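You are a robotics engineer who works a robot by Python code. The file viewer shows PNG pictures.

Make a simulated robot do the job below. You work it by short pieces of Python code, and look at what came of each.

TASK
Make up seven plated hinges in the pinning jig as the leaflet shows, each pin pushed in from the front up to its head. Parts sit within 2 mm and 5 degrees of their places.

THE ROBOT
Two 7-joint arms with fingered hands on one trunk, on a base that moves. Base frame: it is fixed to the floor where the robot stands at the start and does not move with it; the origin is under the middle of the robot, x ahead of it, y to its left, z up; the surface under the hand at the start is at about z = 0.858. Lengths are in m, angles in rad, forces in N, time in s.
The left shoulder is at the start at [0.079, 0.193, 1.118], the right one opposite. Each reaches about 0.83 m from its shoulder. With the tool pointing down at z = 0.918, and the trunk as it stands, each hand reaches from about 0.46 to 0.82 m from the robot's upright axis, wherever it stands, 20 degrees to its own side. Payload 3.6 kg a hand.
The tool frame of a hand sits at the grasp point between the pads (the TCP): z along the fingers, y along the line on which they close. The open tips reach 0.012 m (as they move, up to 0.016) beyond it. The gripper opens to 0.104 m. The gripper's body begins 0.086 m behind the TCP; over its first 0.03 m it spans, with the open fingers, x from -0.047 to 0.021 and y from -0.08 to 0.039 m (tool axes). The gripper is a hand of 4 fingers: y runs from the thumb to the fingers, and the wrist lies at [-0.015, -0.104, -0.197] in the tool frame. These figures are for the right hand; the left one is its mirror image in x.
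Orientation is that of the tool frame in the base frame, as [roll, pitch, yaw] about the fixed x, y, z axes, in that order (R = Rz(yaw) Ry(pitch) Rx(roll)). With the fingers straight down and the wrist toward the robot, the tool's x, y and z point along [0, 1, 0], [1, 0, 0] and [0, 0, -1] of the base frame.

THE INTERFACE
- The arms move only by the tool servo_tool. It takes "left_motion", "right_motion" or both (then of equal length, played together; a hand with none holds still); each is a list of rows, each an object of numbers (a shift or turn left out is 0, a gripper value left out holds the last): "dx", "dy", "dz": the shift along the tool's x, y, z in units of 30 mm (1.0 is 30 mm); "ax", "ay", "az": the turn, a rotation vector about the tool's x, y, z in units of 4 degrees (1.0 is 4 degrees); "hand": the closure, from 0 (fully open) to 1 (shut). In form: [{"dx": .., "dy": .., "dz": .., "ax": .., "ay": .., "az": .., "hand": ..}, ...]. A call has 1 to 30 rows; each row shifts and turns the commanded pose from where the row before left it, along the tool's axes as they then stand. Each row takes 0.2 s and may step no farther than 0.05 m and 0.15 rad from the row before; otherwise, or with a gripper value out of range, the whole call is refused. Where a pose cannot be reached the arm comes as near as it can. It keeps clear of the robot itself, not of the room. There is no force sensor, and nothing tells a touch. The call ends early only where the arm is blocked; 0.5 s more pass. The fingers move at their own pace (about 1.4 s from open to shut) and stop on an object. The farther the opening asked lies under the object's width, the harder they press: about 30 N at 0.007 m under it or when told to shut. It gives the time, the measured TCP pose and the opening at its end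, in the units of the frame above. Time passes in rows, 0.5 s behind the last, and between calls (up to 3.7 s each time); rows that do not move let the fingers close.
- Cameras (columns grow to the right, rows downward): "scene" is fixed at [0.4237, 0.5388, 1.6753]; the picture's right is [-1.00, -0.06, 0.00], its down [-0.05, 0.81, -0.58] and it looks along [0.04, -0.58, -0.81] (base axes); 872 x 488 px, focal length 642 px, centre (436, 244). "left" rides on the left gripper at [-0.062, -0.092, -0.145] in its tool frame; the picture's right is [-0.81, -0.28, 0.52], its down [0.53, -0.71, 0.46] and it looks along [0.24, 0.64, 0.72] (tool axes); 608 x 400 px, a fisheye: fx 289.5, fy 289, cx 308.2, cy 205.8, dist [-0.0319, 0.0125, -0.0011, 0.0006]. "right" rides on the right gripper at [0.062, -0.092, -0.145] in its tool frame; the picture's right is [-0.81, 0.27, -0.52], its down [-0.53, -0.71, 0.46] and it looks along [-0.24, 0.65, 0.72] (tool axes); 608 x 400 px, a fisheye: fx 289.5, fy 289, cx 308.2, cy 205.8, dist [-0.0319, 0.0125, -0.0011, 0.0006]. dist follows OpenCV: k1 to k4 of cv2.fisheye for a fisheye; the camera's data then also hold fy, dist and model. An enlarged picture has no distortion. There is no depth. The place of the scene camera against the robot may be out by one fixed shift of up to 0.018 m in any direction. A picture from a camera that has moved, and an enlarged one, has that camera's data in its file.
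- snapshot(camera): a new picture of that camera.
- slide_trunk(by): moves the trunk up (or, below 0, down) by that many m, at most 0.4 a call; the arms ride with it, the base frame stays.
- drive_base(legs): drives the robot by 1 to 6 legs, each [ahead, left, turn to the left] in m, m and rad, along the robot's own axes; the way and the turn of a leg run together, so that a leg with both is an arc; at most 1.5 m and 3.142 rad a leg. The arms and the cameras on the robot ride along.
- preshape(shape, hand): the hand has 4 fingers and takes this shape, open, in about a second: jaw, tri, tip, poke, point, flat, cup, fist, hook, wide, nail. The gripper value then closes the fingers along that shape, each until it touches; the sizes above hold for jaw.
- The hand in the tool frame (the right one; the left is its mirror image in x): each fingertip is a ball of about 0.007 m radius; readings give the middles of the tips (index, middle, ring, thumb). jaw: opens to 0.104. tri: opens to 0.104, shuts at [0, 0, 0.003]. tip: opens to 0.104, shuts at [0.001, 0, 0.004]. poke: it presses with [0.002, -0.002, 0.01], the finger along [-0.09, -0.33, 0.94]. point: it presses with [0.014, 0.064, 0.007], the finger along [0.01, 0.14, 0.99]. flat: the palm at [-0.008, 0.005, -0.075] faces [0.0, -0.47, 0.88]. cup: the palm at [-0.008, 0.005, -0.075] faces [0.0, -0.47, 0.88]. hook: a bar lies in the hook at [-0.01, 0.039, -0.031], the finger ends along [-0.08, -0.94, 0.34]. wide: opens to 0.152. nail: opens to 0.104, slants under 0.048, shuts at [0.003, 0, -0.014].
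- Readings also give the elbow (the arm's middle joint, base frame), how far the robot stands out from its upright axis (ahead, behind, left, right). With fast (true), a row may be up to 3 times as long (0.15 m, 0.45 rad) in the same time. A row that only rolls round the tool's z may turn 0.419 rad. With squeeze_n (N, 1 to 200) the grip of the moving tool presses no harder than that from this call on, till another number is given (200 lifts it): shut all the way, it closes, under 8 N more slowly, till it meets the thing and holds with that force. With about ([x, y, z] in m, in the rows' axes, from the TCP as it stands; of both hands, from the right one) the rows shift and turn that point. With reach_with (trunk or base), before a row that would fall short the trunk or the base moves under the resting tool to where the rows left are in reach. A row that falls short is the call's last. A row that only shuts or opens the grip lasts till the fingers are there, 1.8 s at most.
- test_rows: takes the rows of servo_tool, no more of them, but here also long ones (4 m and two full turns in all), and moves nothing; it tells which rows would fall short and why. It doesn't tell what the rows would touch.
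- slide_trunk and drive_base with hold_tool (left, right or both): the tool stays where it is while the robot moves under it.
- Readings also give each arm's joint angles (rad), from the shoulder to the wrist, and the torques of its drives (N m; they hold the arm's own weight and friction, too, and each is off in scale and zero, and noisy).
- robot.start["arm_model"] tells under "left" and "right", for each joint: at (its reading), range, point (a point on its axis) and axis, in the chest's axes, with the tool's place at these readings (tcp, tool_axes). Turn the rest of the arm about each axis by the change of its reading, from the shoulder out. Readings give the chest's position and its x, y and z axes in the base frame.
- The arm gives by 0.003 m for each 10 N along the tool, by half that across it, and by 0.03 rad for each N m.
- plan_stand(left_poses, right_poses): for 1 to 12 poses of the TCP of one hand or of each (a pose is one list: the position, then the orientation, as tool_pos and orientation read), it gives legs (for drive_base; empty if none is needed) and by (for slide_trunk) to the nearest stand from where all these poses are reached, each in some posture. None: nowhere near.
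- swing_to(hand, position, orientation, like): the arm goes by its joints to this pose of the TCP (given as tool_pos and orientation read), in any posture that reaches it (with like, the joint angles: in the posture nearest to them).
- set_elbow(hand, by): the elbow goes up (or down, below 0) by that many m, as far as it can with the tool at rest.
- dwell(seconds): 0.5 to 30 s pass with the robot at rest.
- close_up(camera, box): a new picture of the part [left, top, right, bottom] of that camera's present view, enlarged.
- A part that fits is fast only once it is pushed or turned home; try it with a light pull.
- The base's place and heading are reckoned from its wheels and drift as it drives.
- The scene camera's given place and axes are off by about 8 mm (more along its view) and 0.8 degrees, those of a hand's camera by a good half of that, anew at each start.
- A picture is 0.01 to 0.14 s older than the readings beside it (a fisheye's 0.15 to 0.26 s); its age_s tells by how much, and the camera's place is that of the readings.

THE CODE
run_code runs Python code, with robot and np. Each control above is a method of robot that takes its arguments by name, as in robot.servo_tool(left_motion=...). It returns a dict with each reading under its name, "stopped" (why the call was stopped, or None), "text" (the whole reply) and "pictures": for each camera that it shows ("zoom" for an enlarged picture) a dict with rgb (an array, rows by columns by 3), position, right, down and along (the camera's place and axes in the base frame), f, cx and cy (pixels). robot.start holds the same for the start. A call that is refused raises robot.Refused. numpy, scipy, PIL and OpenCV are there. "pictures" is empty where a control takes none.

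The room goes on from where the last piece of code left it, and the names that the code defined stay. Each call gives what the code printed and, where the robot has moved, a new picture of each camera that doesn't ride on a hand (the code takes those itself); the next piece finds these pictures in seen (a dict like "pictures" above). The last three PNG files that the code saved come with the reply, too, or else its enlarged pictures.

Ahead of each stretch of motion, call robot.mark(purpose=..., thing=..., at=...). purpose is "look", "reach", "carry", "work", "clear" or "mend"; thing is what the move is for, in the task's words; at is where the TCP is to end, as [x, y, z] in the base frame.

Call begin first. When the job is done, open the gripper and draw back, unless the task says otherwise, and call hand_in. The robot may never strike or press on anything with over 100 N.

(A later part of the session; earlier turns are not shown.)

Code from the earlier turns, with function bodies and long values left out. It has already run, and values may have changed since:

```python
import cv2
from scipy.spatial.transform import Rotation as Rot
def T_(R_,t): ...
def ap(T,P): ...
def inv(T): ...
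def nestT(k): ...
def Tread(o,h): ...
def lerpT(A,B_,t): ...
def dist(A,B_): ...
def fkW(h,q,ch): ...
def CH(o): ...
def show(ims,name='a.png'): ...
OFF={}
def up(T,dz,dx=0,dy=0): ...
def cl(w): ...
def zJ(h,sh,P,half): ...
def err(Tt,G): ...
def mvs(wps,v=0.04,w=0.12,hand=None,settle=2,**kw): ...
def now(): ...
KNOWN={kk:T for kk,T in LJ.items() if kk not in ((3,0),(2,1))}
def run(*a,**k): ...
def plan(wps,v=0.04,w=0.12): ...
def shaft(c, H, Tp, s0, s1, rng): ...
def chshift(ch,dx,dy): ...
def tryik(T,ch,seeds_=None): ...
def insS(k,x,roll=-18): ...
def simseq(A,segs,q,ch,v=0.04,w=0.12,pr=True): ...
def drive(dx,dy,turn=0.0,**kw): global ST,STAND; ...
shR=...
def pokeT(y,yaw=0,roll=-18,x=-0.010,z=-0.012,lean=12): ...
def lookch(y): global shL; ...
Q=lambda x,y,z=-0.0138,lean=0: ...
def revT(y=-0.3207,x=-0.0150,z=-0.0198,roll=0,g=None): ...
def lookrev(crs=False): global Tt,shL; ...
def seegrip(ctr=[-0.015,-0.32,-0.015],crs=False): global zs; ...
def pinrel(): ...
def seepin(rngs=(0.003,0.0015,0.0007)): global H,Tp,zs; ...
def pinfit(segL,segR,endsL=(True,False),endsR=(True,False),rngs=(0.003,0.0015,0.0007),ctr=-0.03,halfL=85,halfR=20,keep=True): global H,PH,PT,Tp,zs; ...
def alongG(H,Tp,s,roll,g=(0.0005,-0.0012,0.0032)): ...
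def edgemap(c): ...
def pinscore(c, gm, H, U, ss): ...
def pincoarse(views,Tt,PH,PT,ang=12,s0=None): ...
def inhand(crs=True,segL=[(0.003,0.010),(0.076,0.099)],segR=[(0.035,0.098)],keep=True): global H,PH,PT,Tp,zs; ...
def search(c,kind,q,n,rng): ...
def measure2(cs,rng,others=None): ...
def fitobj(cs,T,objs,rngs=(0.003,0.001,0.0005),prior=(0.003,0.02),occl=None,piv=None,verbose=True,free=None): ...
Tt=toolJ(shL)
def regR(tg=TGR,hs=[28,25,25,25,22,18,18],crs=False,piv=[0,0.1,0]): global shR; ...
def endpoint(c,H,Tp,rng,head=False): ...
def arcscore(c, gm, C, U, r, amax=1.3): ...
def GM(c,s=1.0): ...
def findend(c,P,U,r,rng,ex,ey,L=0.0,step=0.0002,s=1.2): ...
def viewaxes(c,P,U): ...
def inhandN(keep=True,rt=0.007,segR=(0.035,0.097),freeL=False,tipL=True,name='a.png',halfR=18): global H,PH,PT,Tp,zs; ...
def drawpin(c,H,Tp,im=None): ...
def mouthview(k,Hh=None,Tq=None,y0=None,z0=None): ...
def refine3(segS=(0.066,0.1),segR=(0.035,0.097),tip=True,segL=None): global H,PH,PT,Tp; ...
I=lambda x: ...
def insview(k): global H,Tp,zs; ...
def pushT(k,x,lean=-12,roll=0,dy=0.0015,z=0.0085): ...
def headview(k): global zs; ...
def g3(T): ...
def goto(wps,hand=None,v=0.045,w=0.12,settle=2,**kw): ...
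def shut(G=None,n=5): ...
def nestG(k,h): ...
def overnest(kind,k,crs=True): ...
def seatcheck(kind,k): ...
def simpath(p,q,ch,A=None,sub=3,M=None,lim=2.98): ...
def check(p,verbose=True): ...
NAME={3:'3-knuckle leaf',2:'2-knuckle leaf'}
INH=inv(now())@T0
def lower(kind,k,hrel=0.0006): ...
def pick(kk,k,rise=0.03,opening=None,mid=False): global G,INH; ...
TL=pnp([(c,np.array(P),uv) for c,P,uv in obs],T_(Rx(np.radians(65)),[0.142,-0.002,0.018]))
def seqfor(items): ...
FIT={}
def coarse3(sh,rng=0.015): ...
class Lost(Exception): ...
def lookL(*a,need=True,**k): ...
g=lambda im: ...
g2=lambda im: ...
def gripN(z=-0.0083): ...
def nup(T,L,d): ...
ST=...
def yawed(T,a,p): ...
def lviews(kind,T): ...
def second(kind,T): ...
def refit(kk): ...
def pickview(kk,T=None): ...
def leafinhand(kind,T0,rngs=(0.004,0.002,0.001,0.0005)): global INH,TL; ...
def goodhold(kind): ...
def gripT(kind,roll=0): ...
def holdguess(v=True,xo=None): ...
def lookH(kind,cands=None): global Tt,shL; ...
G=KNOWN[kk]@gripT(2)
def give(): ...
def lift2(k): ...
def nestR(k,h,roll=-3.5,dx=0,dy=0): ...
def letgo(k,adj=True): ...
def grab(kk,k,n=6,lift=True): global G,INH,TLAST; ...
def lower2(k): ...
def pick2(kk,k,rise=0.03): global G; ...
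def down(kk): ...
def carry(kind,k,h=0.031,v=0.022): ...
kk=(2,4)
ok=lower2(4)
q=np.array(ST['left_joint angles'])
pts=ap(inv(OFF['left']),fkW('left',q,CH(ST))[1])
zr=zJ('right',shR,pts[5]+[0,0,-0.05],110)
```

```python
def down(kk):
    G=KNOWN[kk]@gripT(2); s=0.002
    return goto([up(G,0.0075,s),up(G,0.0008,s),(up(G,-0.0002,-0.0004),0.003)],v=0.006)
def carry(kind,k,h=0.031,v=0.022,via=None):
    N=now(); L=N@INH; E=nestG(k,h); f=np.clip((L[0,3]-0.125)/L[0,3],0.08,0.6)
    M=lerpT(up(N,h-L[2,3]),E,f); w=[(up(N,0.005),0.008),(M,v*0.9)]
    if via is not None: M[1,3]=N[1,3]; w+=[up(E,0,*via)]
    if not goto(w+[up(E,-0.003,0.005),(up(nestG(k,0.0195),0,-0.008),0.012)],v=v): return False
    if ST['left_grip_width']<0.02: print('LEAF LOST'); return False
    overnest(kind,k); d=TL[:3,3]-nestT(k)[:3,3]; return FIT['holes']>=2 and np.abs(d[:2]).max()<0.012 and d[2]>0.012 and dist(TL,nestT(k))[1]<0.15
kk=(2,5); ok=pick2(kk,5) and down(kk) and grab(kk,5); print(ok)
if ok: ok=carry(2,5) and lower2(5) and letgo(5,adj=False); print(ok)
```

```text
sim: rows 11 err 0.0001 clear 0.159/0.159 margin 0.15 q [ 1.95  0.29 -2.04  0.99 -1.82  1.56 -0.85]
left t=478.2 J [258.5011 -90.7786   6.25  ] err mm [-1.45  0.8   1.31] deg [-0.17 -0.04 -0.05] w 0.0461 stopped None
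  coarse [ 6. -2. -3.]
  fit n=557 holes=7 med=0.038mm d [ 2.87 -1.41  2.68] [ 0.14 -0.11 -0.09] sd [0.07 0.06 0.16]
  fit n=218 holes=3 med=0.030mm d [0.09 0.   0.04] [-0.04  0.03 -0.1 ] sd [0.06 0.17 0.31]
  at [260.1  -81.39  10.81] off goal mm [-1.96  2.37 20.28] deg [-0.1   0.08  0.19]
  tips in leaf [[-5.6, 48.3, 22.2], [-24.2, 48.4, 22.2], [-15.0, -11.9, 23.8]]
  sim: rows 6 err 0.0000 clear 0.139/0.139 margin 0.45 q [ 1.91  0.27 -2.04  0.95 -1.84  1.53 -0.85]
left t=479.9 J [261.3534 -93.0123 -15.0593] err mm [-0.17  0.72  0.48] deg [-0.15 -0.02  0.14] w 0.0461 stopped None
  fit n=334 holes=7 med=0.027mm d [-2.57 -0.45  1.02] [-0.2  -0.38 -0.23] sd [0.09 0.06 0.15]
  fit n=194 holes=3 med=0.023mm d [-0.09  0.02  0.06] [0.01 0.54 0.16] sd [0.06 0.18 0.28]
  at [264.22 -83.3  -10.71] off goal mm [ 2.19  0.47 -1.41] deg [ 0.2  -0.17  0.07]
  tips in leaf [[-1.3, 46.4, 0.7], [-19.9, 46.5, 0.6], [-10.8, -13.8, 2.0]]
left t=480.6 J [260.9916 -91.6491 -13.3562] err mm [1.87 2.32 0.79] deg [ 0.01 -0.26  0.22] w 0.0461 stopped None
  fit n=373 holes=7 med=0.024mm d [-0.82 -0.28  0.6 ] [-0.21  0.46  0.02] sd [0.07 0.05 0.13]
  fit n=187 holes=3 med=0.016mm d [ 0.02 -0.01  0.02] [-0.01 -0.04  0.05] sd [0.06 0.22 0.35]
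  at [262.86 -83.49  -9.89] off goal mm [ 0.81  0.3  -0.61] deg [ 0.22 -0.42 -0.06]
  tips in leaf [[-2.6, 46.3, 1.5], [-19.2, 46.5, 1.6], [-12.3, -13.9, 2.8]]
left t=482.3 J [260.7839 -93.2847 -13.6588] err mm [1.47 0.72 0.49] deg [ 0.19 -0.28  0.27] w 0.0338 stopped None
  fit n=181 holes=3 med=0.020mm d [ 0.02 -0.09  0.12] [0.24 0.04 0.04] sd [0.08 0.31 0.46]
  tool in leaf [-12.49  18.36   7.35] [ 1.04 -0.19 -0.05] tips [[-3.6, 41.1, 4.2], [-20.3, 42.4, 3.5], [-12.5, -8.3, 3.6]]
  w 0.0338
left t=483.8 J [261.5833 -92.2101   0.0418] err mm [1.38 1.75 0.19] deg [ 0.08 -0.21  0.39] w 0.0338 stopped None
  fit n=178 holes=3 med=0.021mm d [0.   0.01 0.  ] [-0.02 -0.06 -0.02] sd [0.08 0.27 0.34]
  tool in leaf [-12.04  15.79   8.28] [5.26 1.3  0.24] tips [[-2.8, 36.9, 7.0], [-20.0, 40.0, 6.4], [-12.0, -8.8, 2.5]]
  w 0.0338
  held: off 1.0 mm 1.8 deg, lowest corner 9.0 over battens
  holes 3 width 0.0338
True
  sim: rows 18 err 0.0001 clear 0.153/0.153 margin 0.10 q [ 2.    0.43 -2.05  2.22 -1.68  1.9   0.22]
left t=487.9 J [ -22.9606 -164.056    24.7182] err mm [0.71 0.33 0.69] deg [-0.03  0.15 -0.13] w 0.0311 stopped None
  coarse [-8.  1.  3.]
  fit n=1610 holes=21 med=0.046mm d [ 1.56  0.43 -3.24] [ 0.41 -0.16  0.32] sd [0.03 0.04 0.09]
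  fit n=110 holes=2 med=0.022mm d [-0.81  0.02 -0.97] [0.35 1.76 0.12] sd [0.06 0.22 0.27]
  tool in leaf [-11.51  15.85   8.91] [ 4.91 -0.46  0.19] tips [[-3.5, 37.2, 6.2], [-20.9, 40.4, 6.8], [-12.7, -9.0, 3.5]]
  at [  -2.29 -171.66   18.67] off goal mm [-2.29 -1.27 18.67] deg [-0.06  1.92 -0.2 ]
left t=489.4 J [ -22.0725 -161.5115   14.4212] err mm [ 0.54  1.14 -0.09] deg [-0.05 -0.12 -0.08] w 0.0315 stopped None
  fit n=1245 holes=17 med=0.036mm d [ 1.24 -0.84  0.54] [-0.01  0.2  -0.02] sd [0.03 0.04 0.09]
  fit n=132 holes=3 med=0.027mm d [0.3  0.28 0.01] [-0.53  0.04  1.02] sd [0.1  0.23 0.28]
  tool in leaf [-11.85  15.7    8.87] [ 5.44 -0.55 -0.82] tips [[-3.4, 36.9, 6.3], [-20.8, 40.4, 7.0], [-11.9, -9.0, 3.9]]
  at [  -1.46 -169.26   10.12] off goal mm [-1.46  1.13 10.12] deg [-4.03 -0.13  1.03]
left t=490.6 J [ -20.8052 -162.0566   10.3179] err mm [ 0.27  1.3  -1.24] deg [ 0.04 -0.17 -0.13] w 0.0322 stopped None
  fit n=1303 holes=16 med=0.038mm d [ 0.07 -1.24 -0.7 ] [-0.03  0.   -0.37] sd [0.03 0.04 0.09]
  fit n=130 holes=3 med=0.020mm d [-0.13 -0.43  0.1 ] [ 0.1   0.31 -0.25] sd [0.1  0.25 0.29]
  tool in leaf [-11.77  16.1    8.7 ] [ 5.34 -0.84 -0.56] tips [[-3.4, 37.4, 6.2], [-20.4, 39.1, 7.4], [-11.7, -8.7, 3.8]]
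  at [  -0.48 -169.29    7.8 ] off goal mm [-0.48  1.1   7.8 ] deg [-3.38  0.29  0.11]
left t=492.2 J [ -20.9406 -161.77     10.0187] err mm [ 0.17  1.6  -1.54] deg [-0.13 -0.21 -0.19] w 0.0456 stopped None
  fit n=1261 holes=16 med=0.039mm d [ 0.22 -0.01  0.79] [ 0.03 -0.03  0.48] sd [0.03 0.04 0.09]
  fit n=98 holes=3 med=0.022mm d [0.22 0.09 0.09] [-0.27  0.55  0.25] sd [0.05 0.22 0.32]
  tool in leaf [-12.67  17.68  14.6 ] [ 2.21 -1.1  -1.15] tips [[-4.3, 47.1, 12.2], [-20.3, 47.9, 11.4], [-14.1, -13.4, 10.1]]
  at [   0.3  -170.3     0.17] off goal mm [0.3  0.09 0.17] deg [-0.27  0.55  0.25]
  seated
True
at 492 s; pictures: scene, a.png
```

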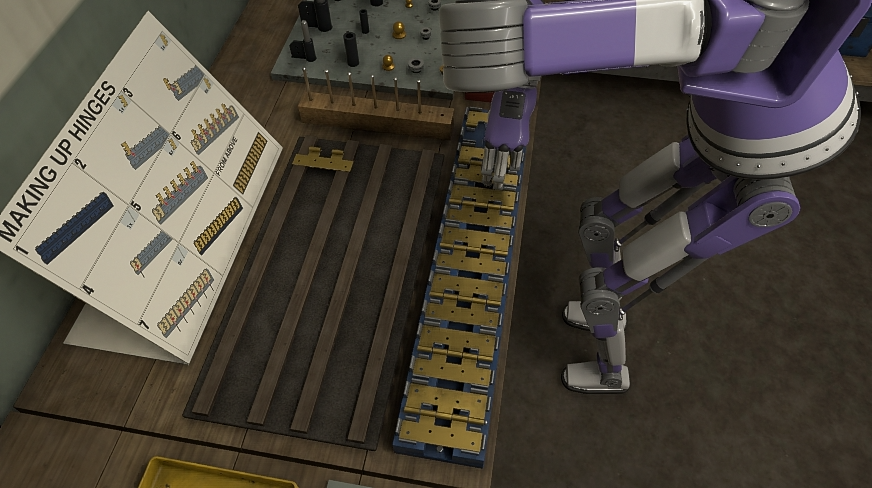

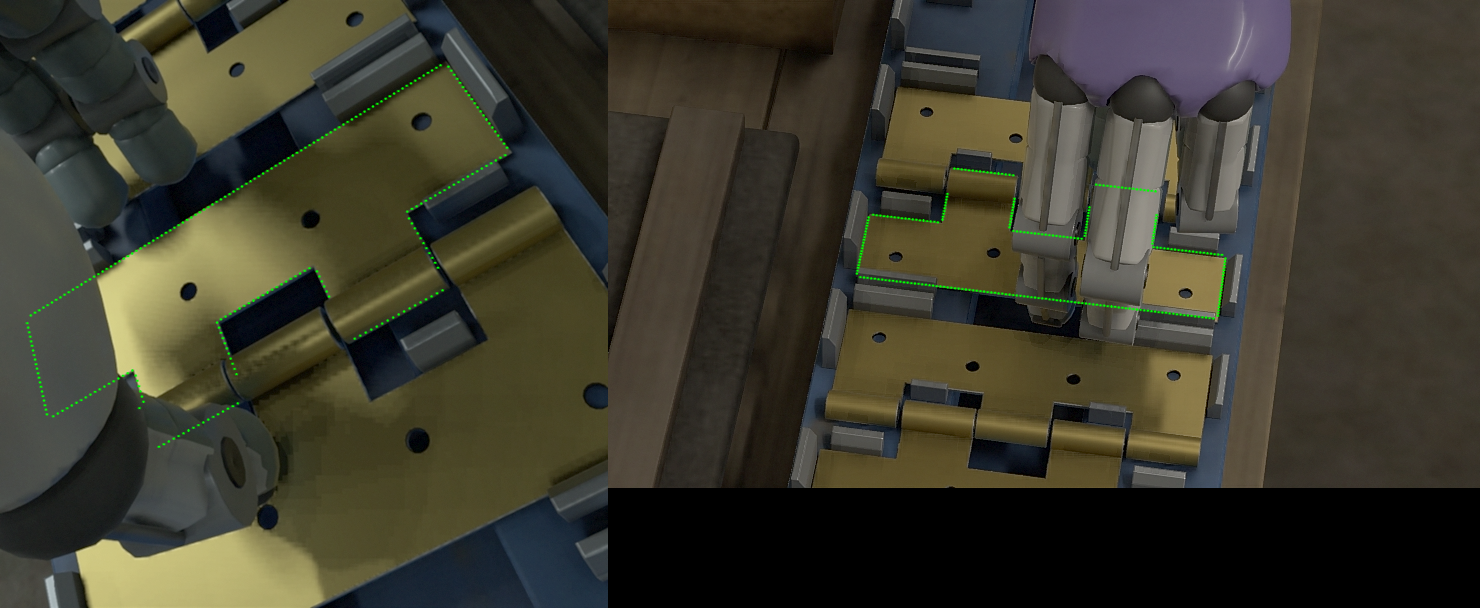

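```python
def down(kk):
    G=KNOWN[kk]@gripT(2); s=0.0003
    return goto([up(G,0.0075,s),up(G,0.0015,s),(up(G,0.0006,-0.002),0.003)],v=0.006)
kk=(2,6); ok=pick2(kk,6) and down(kk) and grab(kk,6); print(ok)
if ok: ok=carry(2,6,via=(0.055,0.07)); print(ok)
```

```text
sim: rows 11 err 0.0002 clear 0.157/0.157 margin 0.25 q [ 1.96  0.1  -2.11  0.88 -1.7   1.58 -0.79]
left t=494.9 J [ 261.2192 -163.1716    7.912 ] err mm [0.99 1.52 0.94] deg [-0.12  0.03 -0.09] w 0.0456 stopped None
  coarse [10. -3. -0.]
  fit n=382 holes=3 med=0.047mm d [-4.34 -0.66 -1.42] [-0.1  -0.3  -0.21] sd [0.12 0.25 0.42]
  fit n=209 holes=3 med=0.017mm d [-0.05  0.11 -0.15] [-0.03  0.3   0.01] sd [0.06 0.13 0.25]
  at [ 263.36 -151.73   11.93] off goal mm [ 1.35  2.52 21.54] deg [ 0.13 -0.    0.2 ]
  tips in leaf [[-3.3, 48.3, 24.1], [-19.3, 48.6, 23.6], [-11.6, -12.5, 25.1]]
  sim: rows 6 err 0.0000 clear 0.140/0.140 margin 0.43 q [ 1.92  0.09 -2.12  0.86 -1.71  1.55 -0.79]
left t=497.0 J [ 257.8252 -165.3521  -10.686 ] err mm [0.89 1.87 3.29] deg [ 0.33 -0.14  0.05] w 0.0454 stopped None
  fit n=211 holes=2 med=0.036mm d [ 0.51 -1.09 -1.98] [-0.31  0.08 -0.33] sd [0.17 0.31 0.5 ]
  fit n=190 holes=3 med=0.035mm d [-0.3   0.71 -1.17] [-0.04  0.11  0.16] sd [0.06 0.22 0.35]
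  at [ 259.49 -153.18   -7.02] off goal mm [-2.23  0.39  3.73] deg [ 0.35 -0.19  0.18]
  tips in leaf [[-6.7, 46.2, 6.4], [-23.6, 46.4, 7.0], [-15.1, -14.6, 7.1]]
left t=498.2 J [ 258.5435 -165.467   -10.9875] err mm [-0.59  2.36  6.71] deg [ 0.81 -0.04  0.29] w 0.0459 stopped None
  fit n=199 holes=2 med=0.065mm d [ 1.26  0.47 -4.18] [ 0.86  0.38 -0.13] sd [0.23 0.48 0.79]
  fit n=201 holes=3 med=0.023mm d [ 0.15 -0.5   0.85] [-1.48 -0.13  0.29] sd [0.07 0.27 0.39]
  at [ 260.43 -153.98   -6.57] off goal mm [-1.44 -0.01  3.32] deg [ 0.62 -0.24 -0.17]
  tips in leaf [[-5.7, 45.7, 6.1], [-22.7, 46.0, 6.7], [-14.5, -15.1, 6.5]]
  tips in leaf [[-5.7, 45.7, 6.1], [-22.7, 46.0, 6.7], [-14.5, -15.1, 6.5]]
off at the grip [-0.0006  0.0024  0.0067]
False
at 498 s; pictures: scene, a.png
```

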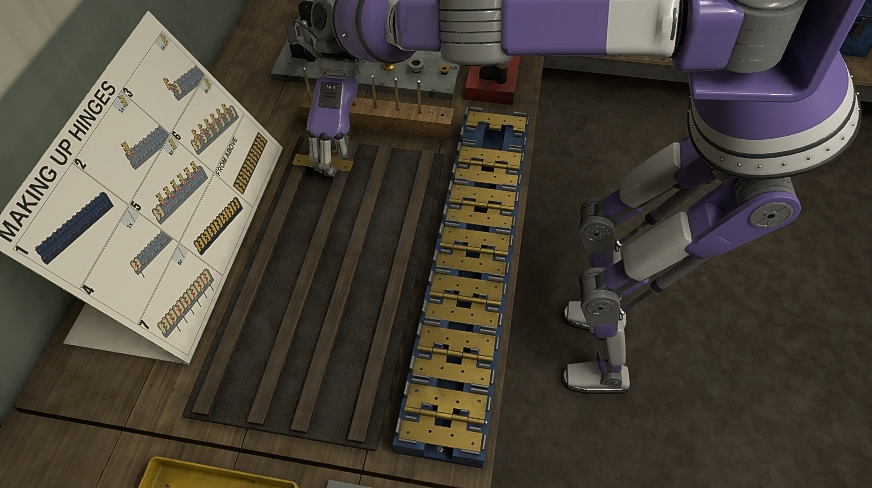

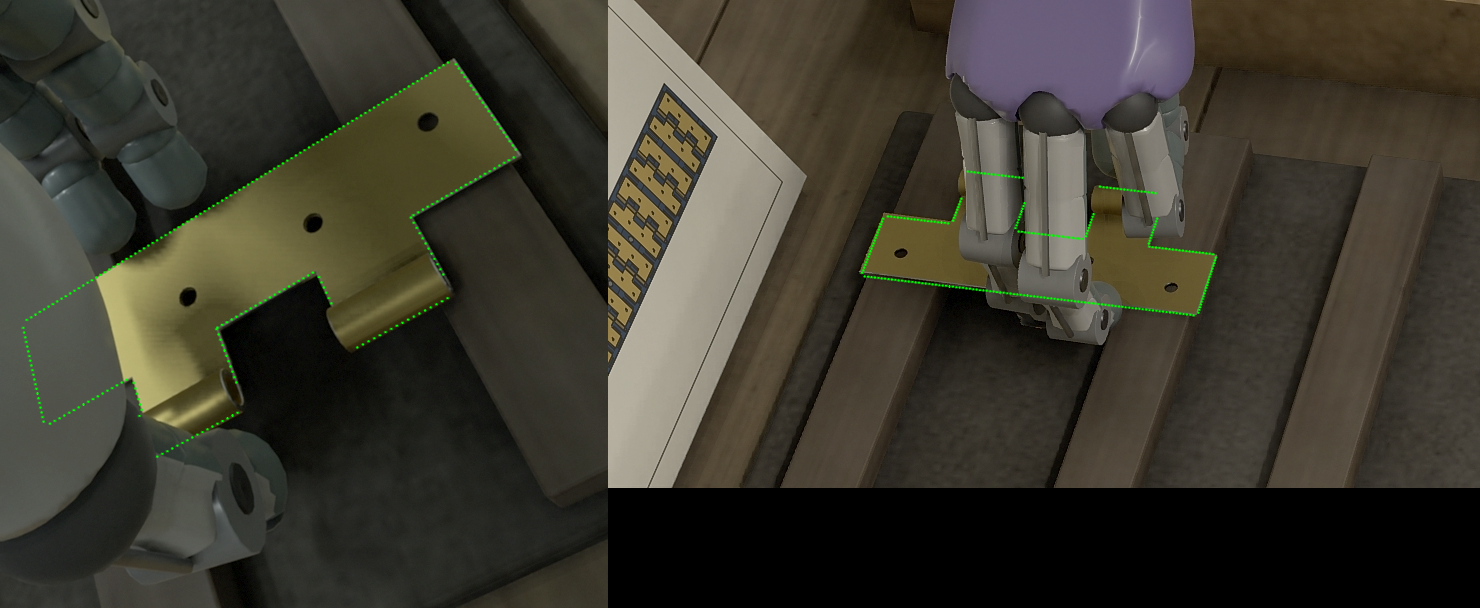

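```python
KNOWN[kk]=T_(np.eye(3),[0.2741,-0.1707,-0.016])
lookL(); refit(kk); G=KNOWN[kk]@gripT(2); err(Tt,G)
OFF['left']=T_(np.eye(3),[0.0005,-0.0008,-0.0012])@Tread(ST,'left')@inv(Tt)   # the free arm's usual lag instead of the pressed one
robot.mark(purpose='mend',thing=NAME[2],at=ap(OFF['left'],G[:3,3]).tolist())
mvs([(up(Tt,0.002),0.005),up(G,0.0055,0.002),up(G,0.001,0.0015),up(G,0.0,-0.0005)],v=0.003,settle=2)
ok=grab(kk,6); print(ok)
if ok: ok=carry(2,6,via=(0.055,0.07)); print(ok)
```

```text
fit n=225 holes=2 med=0.037mm d [-0.    0.06  0.15] [-1.12 -0.43  0.07] sd [0.24 0.55 0.89]
  fit n=195 holes=3 med=0.021mm d [-0.24  0.46 -0.75] [-0.12  0.11  0.08] sd [0.06 0.24 0.38]
  at [ 260.43 -154.04   -6.72] off goal mm [-1.34 -0.1   3.5 ] deg [0.32 0.34 0.17]
left t=500.1 J [ 260.406  -165.9403  -15.3917] err mm [0.43 0.1  0.3 ] deg [ 0.13 -0.13  0.29] w 0.0461 stopped None
  fit n=196 holes=3 med=0.033mm d [-1.57  0.73  0.41] [ 0.17  0.15 -0.16] sd [0.12 0.31 0.47]
  fit n=184 holes=3 med=0.016mm d [ 0.02 -0.02  0.08] [-0.08  0.    0.04] sd [0.06 0.26 0.41]
  at [ 262.85 -154.66  -10.63] off goal mm [ 1.05 -0.7  -0.48] deg [-0.09 -0.15  0.12]
  tips in leaf [[-3.4, 45.1, 1.9], [-19.6, 45.9, 2.3], [-11.9, -15.7, 3.2]]
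left t=500.6 J [ 260.0575 -163.8672  -15.2873] err mm [ 1.29  1.37 -0.08] deg [ 0.04 -0.16  0.23] w 0.046 stopped None
  fit n=202 holes=3 med=0.030mm d [-0.93  0.68  0.47] [ 0.17  0.16 -0.14] sd [0.12 0.3  0.47]
  fit n=193 holes=3 med=0.019mm d [0.01 0.01 0.06] [-0.08  0.02  0.03] sd [0.07 0.28 0.43]
  at [ 262.73 -154.64  -10.61] off goal mm [ 0.92 -0.69 -0.53] deg [-0.09 -0.18  0.11]
  tips in leaf [[-3.5, 45.1, 1.9], [-19.7, 45.9, 2.2], [-12.0, -15.7, 3.1]]
left t=501.2 J [ 258.9101 -165.214   -14.7877] err mm [ 0.82 -0.62 -0.12] deg [-0.2   0.1  -0.29] w 0.0461 stopped None
  fit n=214 holes=3 med=0.032mm d [ 0.35 -0.36  0.47] [ 0.28 -0.1   0.5 ] sd [0.13 0.32 0.5 ]
  fit n=188 holes=3 med=0.019mm d [ 0.07 -0.13  0.25] [-0.09 -0.01  0.04] sd [0.06 0.21 0.32]
  at [ 261.47 -153.58  -10.55] off goal mm [-0.42  0.49 -0.72] deg [-0.18  0.11 -0.54]
  tips in leaf [[-4.5, 46.2, 1.6], [-21.2, 47.2, 1.8], [-13.7, -14.5, 3.0]]
left t=502.9 J [ 259.6646 -163.9191  -12.8866] err mm [1.72 0.58 1.78] deg [-0.08  0.08 -0.18] w 0.0364 stopped None
  fit n=169 holes=3 med=0.013mm d [ 0.    0.02 -0.05] [-0.05 -0.    0.01] sd [0.07 0.26 0.35]
  tool in leaf [-12.93  17.31   6.92] [ 2.78  0.27 -0.45] tips [[-3.6, 40.9, 5.3], [-20.4, 40.9, 3.9], [-12.5, -8.9, 2.1]]
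  w 0.0364
left t=504.5 J [ 258.6863 -163.1551   -0.4834] err mm [-0.14  1.79  0.18] deg [-0.24  0.22 -0.18] w 0.0342 stopped None
  fit n=179 holes=3 med=0.018mm d [-0.02  0.12 -0.12] [-0.34  0.13  0.16] sd [0.06 0.24 0.27]
  tool in leaf [-12.59  14.43   7.86] [ 7.41 -0.14 -0.27] tips [[-3.2, 37.6, 6.7], [-20.1, 38.2, 6.7], [-12.6, -9.6, 3.0]]
  w 0.0342
  held: off 0.6 mm 1.0 deg, lowest corner 7.9 over battens
  holes 3 width 0.0342
True
  sim: rows 19 err 0.0001 clear 0.155/0.155 margin 0.14 q [ 2.03  0.07 -2.06  2.   -1.49  1.86  0.32]
left t=508.8 J [ -25.0538 -252.7227   20.1589] err mm [-1.16  1.05 -1.82] deg [-0.28 -0.06 -0.03] w 0.0335 stopped None
  coarse [-7.  1. -0.]
  fit n=1418 holes=24 med=0.038mm d [ 1.74 -0.63  1.57] [-0.56  0.07 -0.22] sd [0.03 0.06 0.09]
  fit n=94 holes=3 med=0.016mm d [ 0.22 -0.64 -0.31] [-0.52  0.28 -0.18] sd [0.08 0.23 0.23]
  tool in leaf [-12.84  14.96   8.08] [ 7.94 -0.41 -0.07] tips [[-4.8, 37.2, 8.0], [-20.4, 38.7, 7.1], [-12.7, -8.8, 1.7]]
  at [  -2.6  -256.77   17.77] off goal mm [-2.6  -1.19 17.77] deg [0.03 0.21 0.05]
True
at 509 s; pictures: scene, a.png
```

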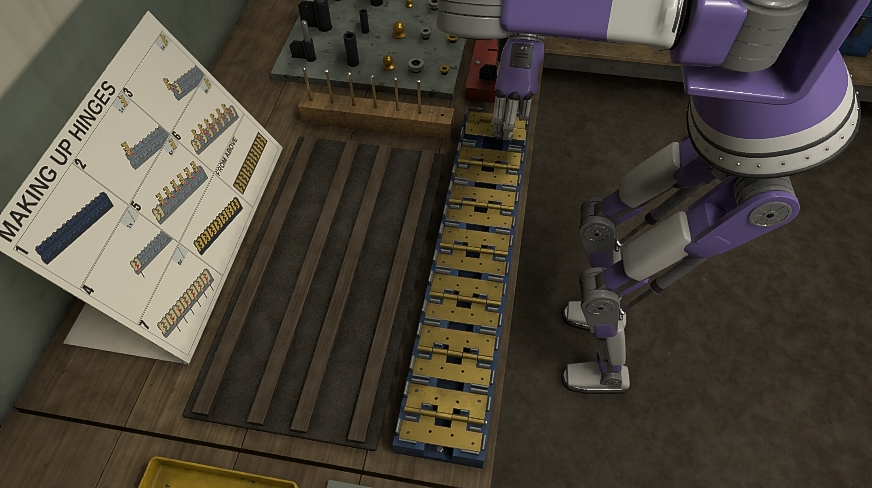

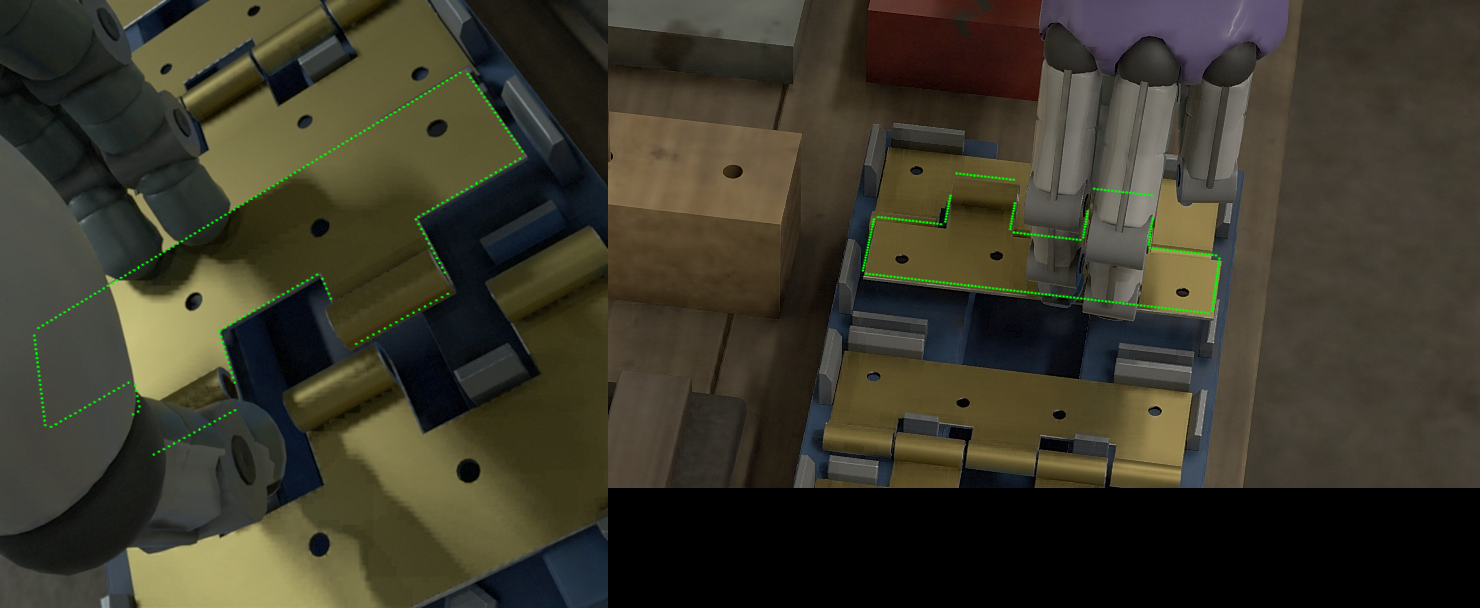

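```python
ok=lower2(6); print(ok,give())
if ok: print(letgo(6,adj=False))
```

```text
left t=510.7 J [ -22.4846 -250.6929   15.058 ] err mm [-0.33  1.27  1.33] deg [ 0.04 -0.05  0.11] w 0.0325 stopped None
  fit n=1249 holes=21 med=0.036mm d [ 0.3  -0.06 -1.45] [-0.29 -0.19 -0.  ] sd [0.03 0.06 0.1 ]
  fit n=128 holes=2 med=0.024mm d [-0.5   0.22 -0.46] [0.37 0.33 0.07] sd [0.14 0.27 0.28]
  tool in leaf [-12.4   14.81   8.49] [ 7.57 -0.74 -0.12] tips [[-4.8, 37.3, 7.6], [-20.6, 38.9, 8.2], [-12.3, -9.0, 2.3]]
  at [  -1.54 -255.4    11.37] off goal mm [-1.54  0.19 11.37] deg [-2.84  0.52  0.07]
left t=512.0 J [ -20.6573 -251.6792   13.2529] err mm [0.05 0.02 4.18] deg [-0.72  0.05 -0.25] w 0.0335 stopped None
  fit n=1193 holes=19 med=0.036mm d [-0.33  1.32 -3.59] [ 0.51 -0.26  0.08] sd [0.03 0.06 0.1 ]
  fit n=122 holes=3 med=0.028mm d [-0.75  0.09  0.54] [-0.29  0.25 -1.89] sd [0.13 0.33 0.33]
  tool in leaf [-11.57  14.3    7.88] [ 7.87 -0.86  1.78] tips [[-4.7, 37.0, 7.2], [-21.5, 39.0, 6.9], [-13.4, -8.3, 3.0]]
  at [  -1.17 -256.37   11.24] off goal mm [-1.17 -0.78 11.24] deg [-4.31  0.44 -1.97]
False [0.0001 0.     0.0042]
at 512 s; pictures: scene, a.png
```

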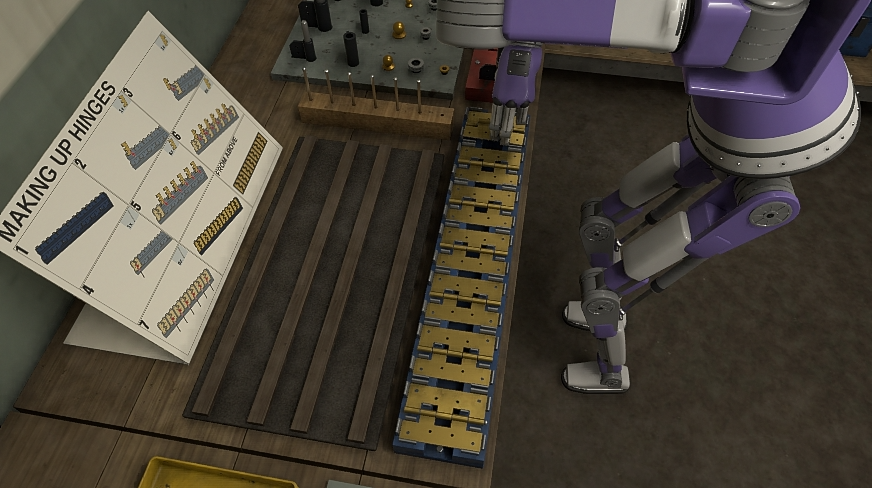

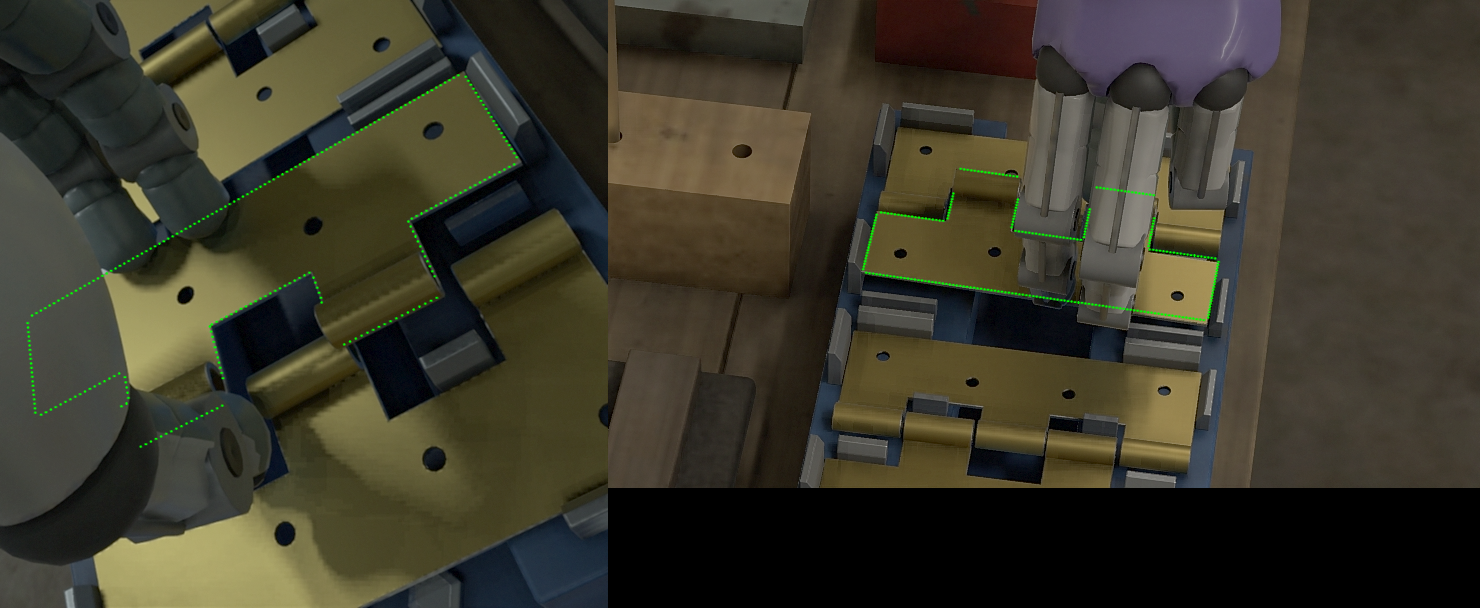

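```python
zr=zJ('right',shR,np.array([0.005,-0.3865,0.1225]),70); zr2=zJ('right',shR,np.array([0.005,-0.3865,0.1225]),30)
cl_=robot.snapshot(camera='left')['pictures']['left']
show([g(zr['rgb']),g(zr2['rgb'])]); show([cv2.resize(g(cl_['rgb']),None,fx=1.6,fy=1.6)],'b.png'); print(ST['left_joint torques'],ST['left_joint angles'])
q=np.array(ST['left_joint angles']); print(np.round(ap(inv(OFF['left']),fkW('left',q,CH(ST))[1]),3))
```

```text
[9.72, 0.56, 3.02, -0.31, -0.08, -0.49, -0.02] [2.018, 0.119, -2.068, 2.039, -1.557, 1.787, 0.311]
[[-0.279 -0.196  0.347]
 [-0.282 -0.128  0.346]
 [-0.19  -0.113  0.35 ]
 [ 0.03  -0.103  0.345]
 [ 0.03  -0.189  0.3  ]
 [-0.029 -0.355  0.215]
 [-0.028 -0.32   0.173]]
at 512 s; pictures: a.png, b.png
```

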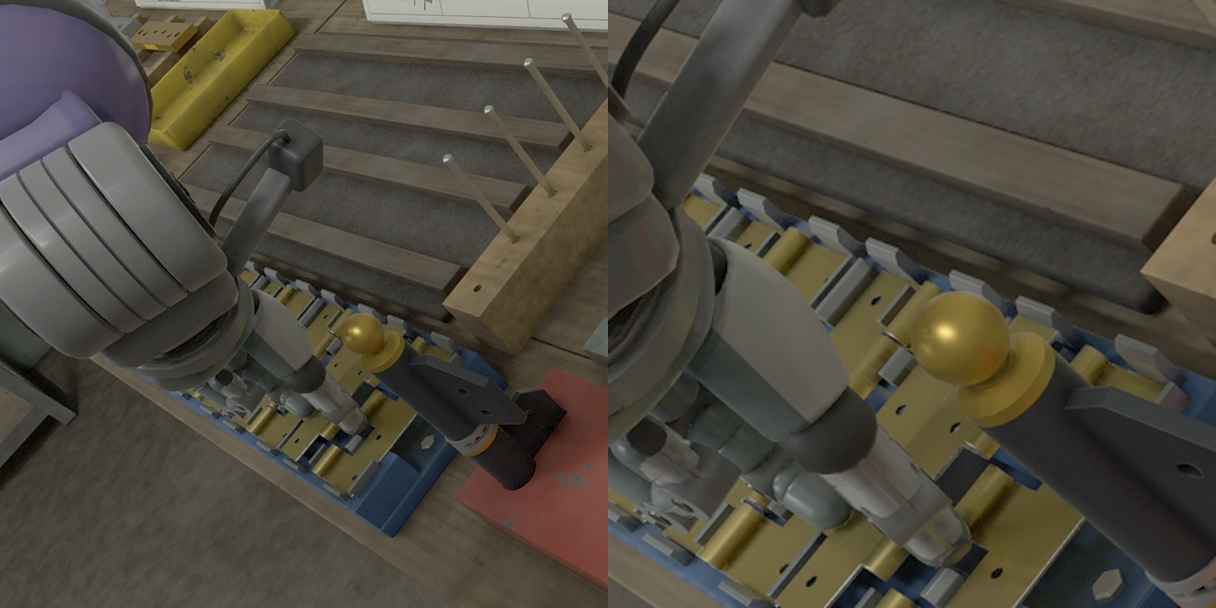

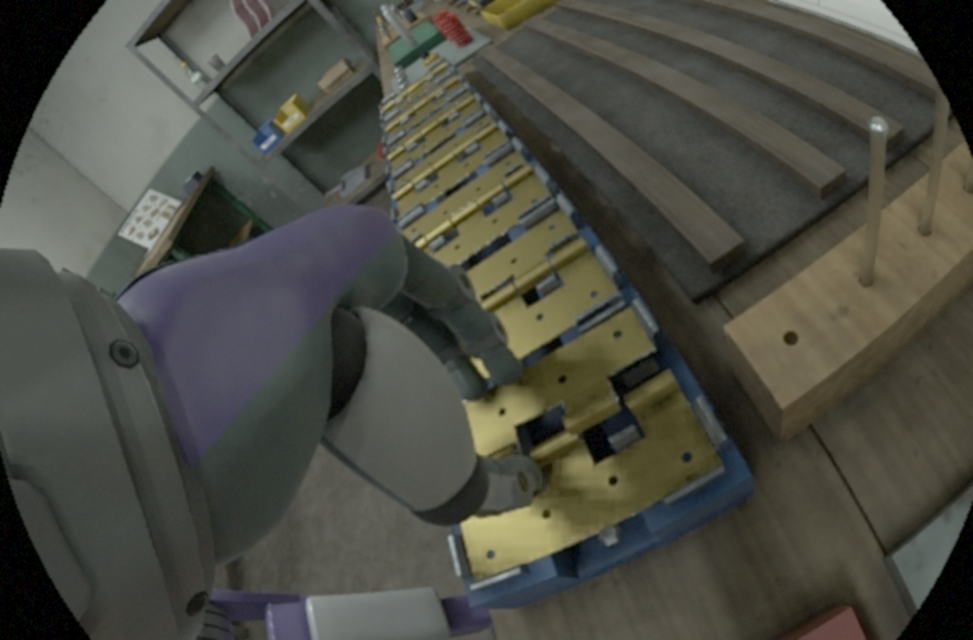

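```python
OFF['left']=T_(np.eye(3),[0.0,-0.0006,-0.001])@Tread(ST,'left')@inv(Tt)
robot.mark(purpose='carry',thing=NAME[2],at=ap(OFF['left'],nestR(6,0.008)[:3,3]).tolist())
mvs([nestR(6,0.012,dx=0.0005),nestR(6,0.0082,dx=0.0006,dy=0.0003)],v=0.002,w=0.02,settle=2); overnest(2,6,False); print(give())
```

```text
left t=513.7 J [ -20.4549 -251.7465    8.7524] err mm [-1.09  0.07 -0.61] deg [-0.11 -0.12 -0.26] w 0.0328 stopped None
  fit n=1210 holes=20 med=0.040mm d [0.5  0.28 0.62] [0.32 0.42 0.59] sd [0.03 0.06 0.1 ]
  fit n=152 holes=3 med=0.032mm d [ 0.32 -0.51  0.67] [ 1.78 -2.17  0.8 ] sd [0.12 0.31 0.34]
  tool in leaf [-11.64  15.21   7.75] [6.11 1.28 0.85] tips [[-4.5, 37.8, 6.1], [-21.0, 39.4, 6.6], [-11.2, -8.6, 2.2]]
  at [   0.62 -256.03    7.73] off goal mm [ 0.62 -0.44  7.73] deg [-2.05 -2.55  0.27]
[-0.0011  0.0001 -0.0006]
at 514 s; pictures: scene, a.png
```

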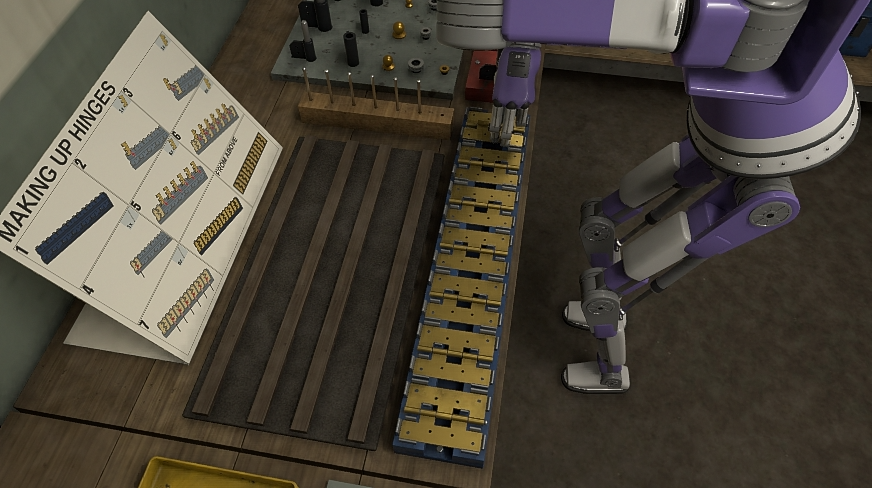

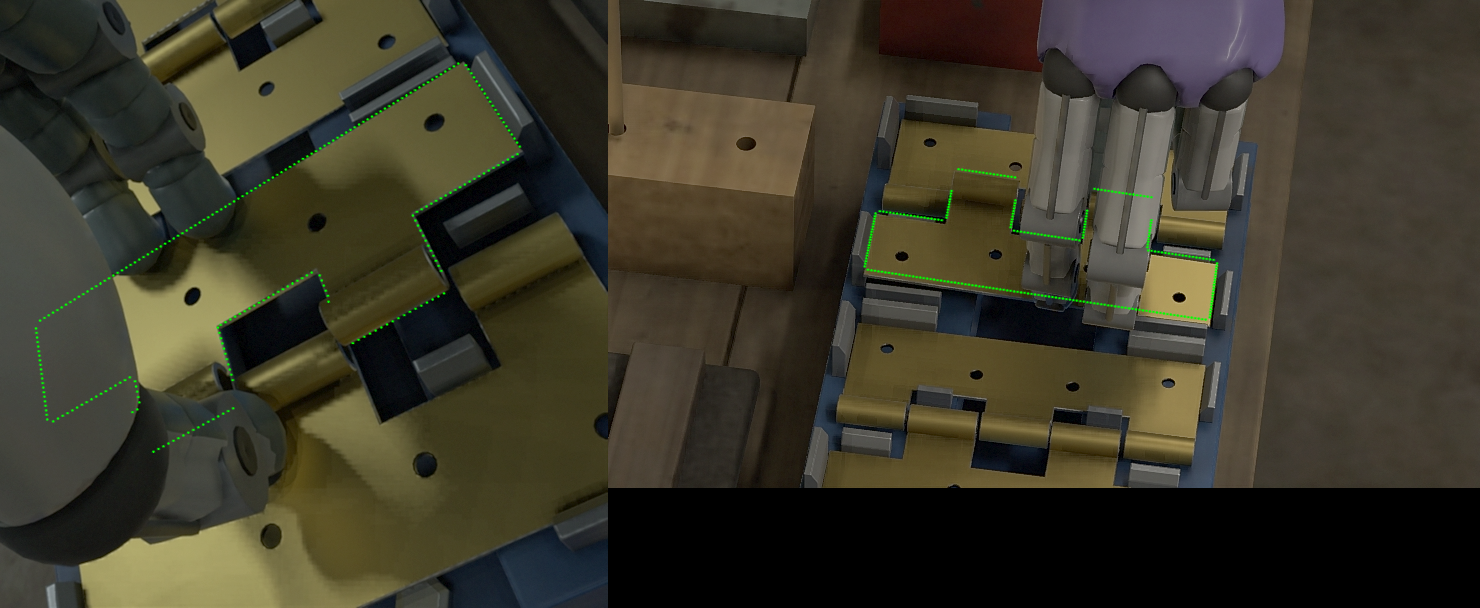

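```python
robot.mark(purpose='clear',thing=NAME[2],at=ap(OFF['left'],up(now(),0.03)[:3,3]).tolist())
p=plan([up(now(),0,-0.0008)],v=0.002); run(pl=p+[p[-1]]*2,hl=[None]*len(p)+[cl(0.046),None]); print(seatcheck(2,6))
```

```text
left t=515.6 J [ -20.5537 -251.7589    9.0526] err mm [-0.4  -0.02 -0.31] deg [-0.28 -0.11 -0.32] w 0.048 stopped None
  fit n=1164 holes=19 med=0.035mm d [-0.8  -0.32 -0.2 ] [0.09 0.03 0.04] sd [0.03 0.06 0.1 ]
  fit n=85 holes=3 med=0.025mm d [ 0.2  -0.02  0.16] [-0.64  0.18 -0.08] sd [0.09 0.23 0.29]
  tool in leaf [-11.65  15.15  14.36] [ 4.6  -1.45  1.27] tips [[-3.3, 43.6, 12.6], [-21.3, 44.7, 12.5], [-9.9, -18.4, 9.4]]
  at [   0.18 -255.6     0.36] off goal mm [ 0.18 -0.02  0.36] deg [-0.64  0.18 -0.08]
  seated
True
at 516 s; pictures: scene, a.png
```

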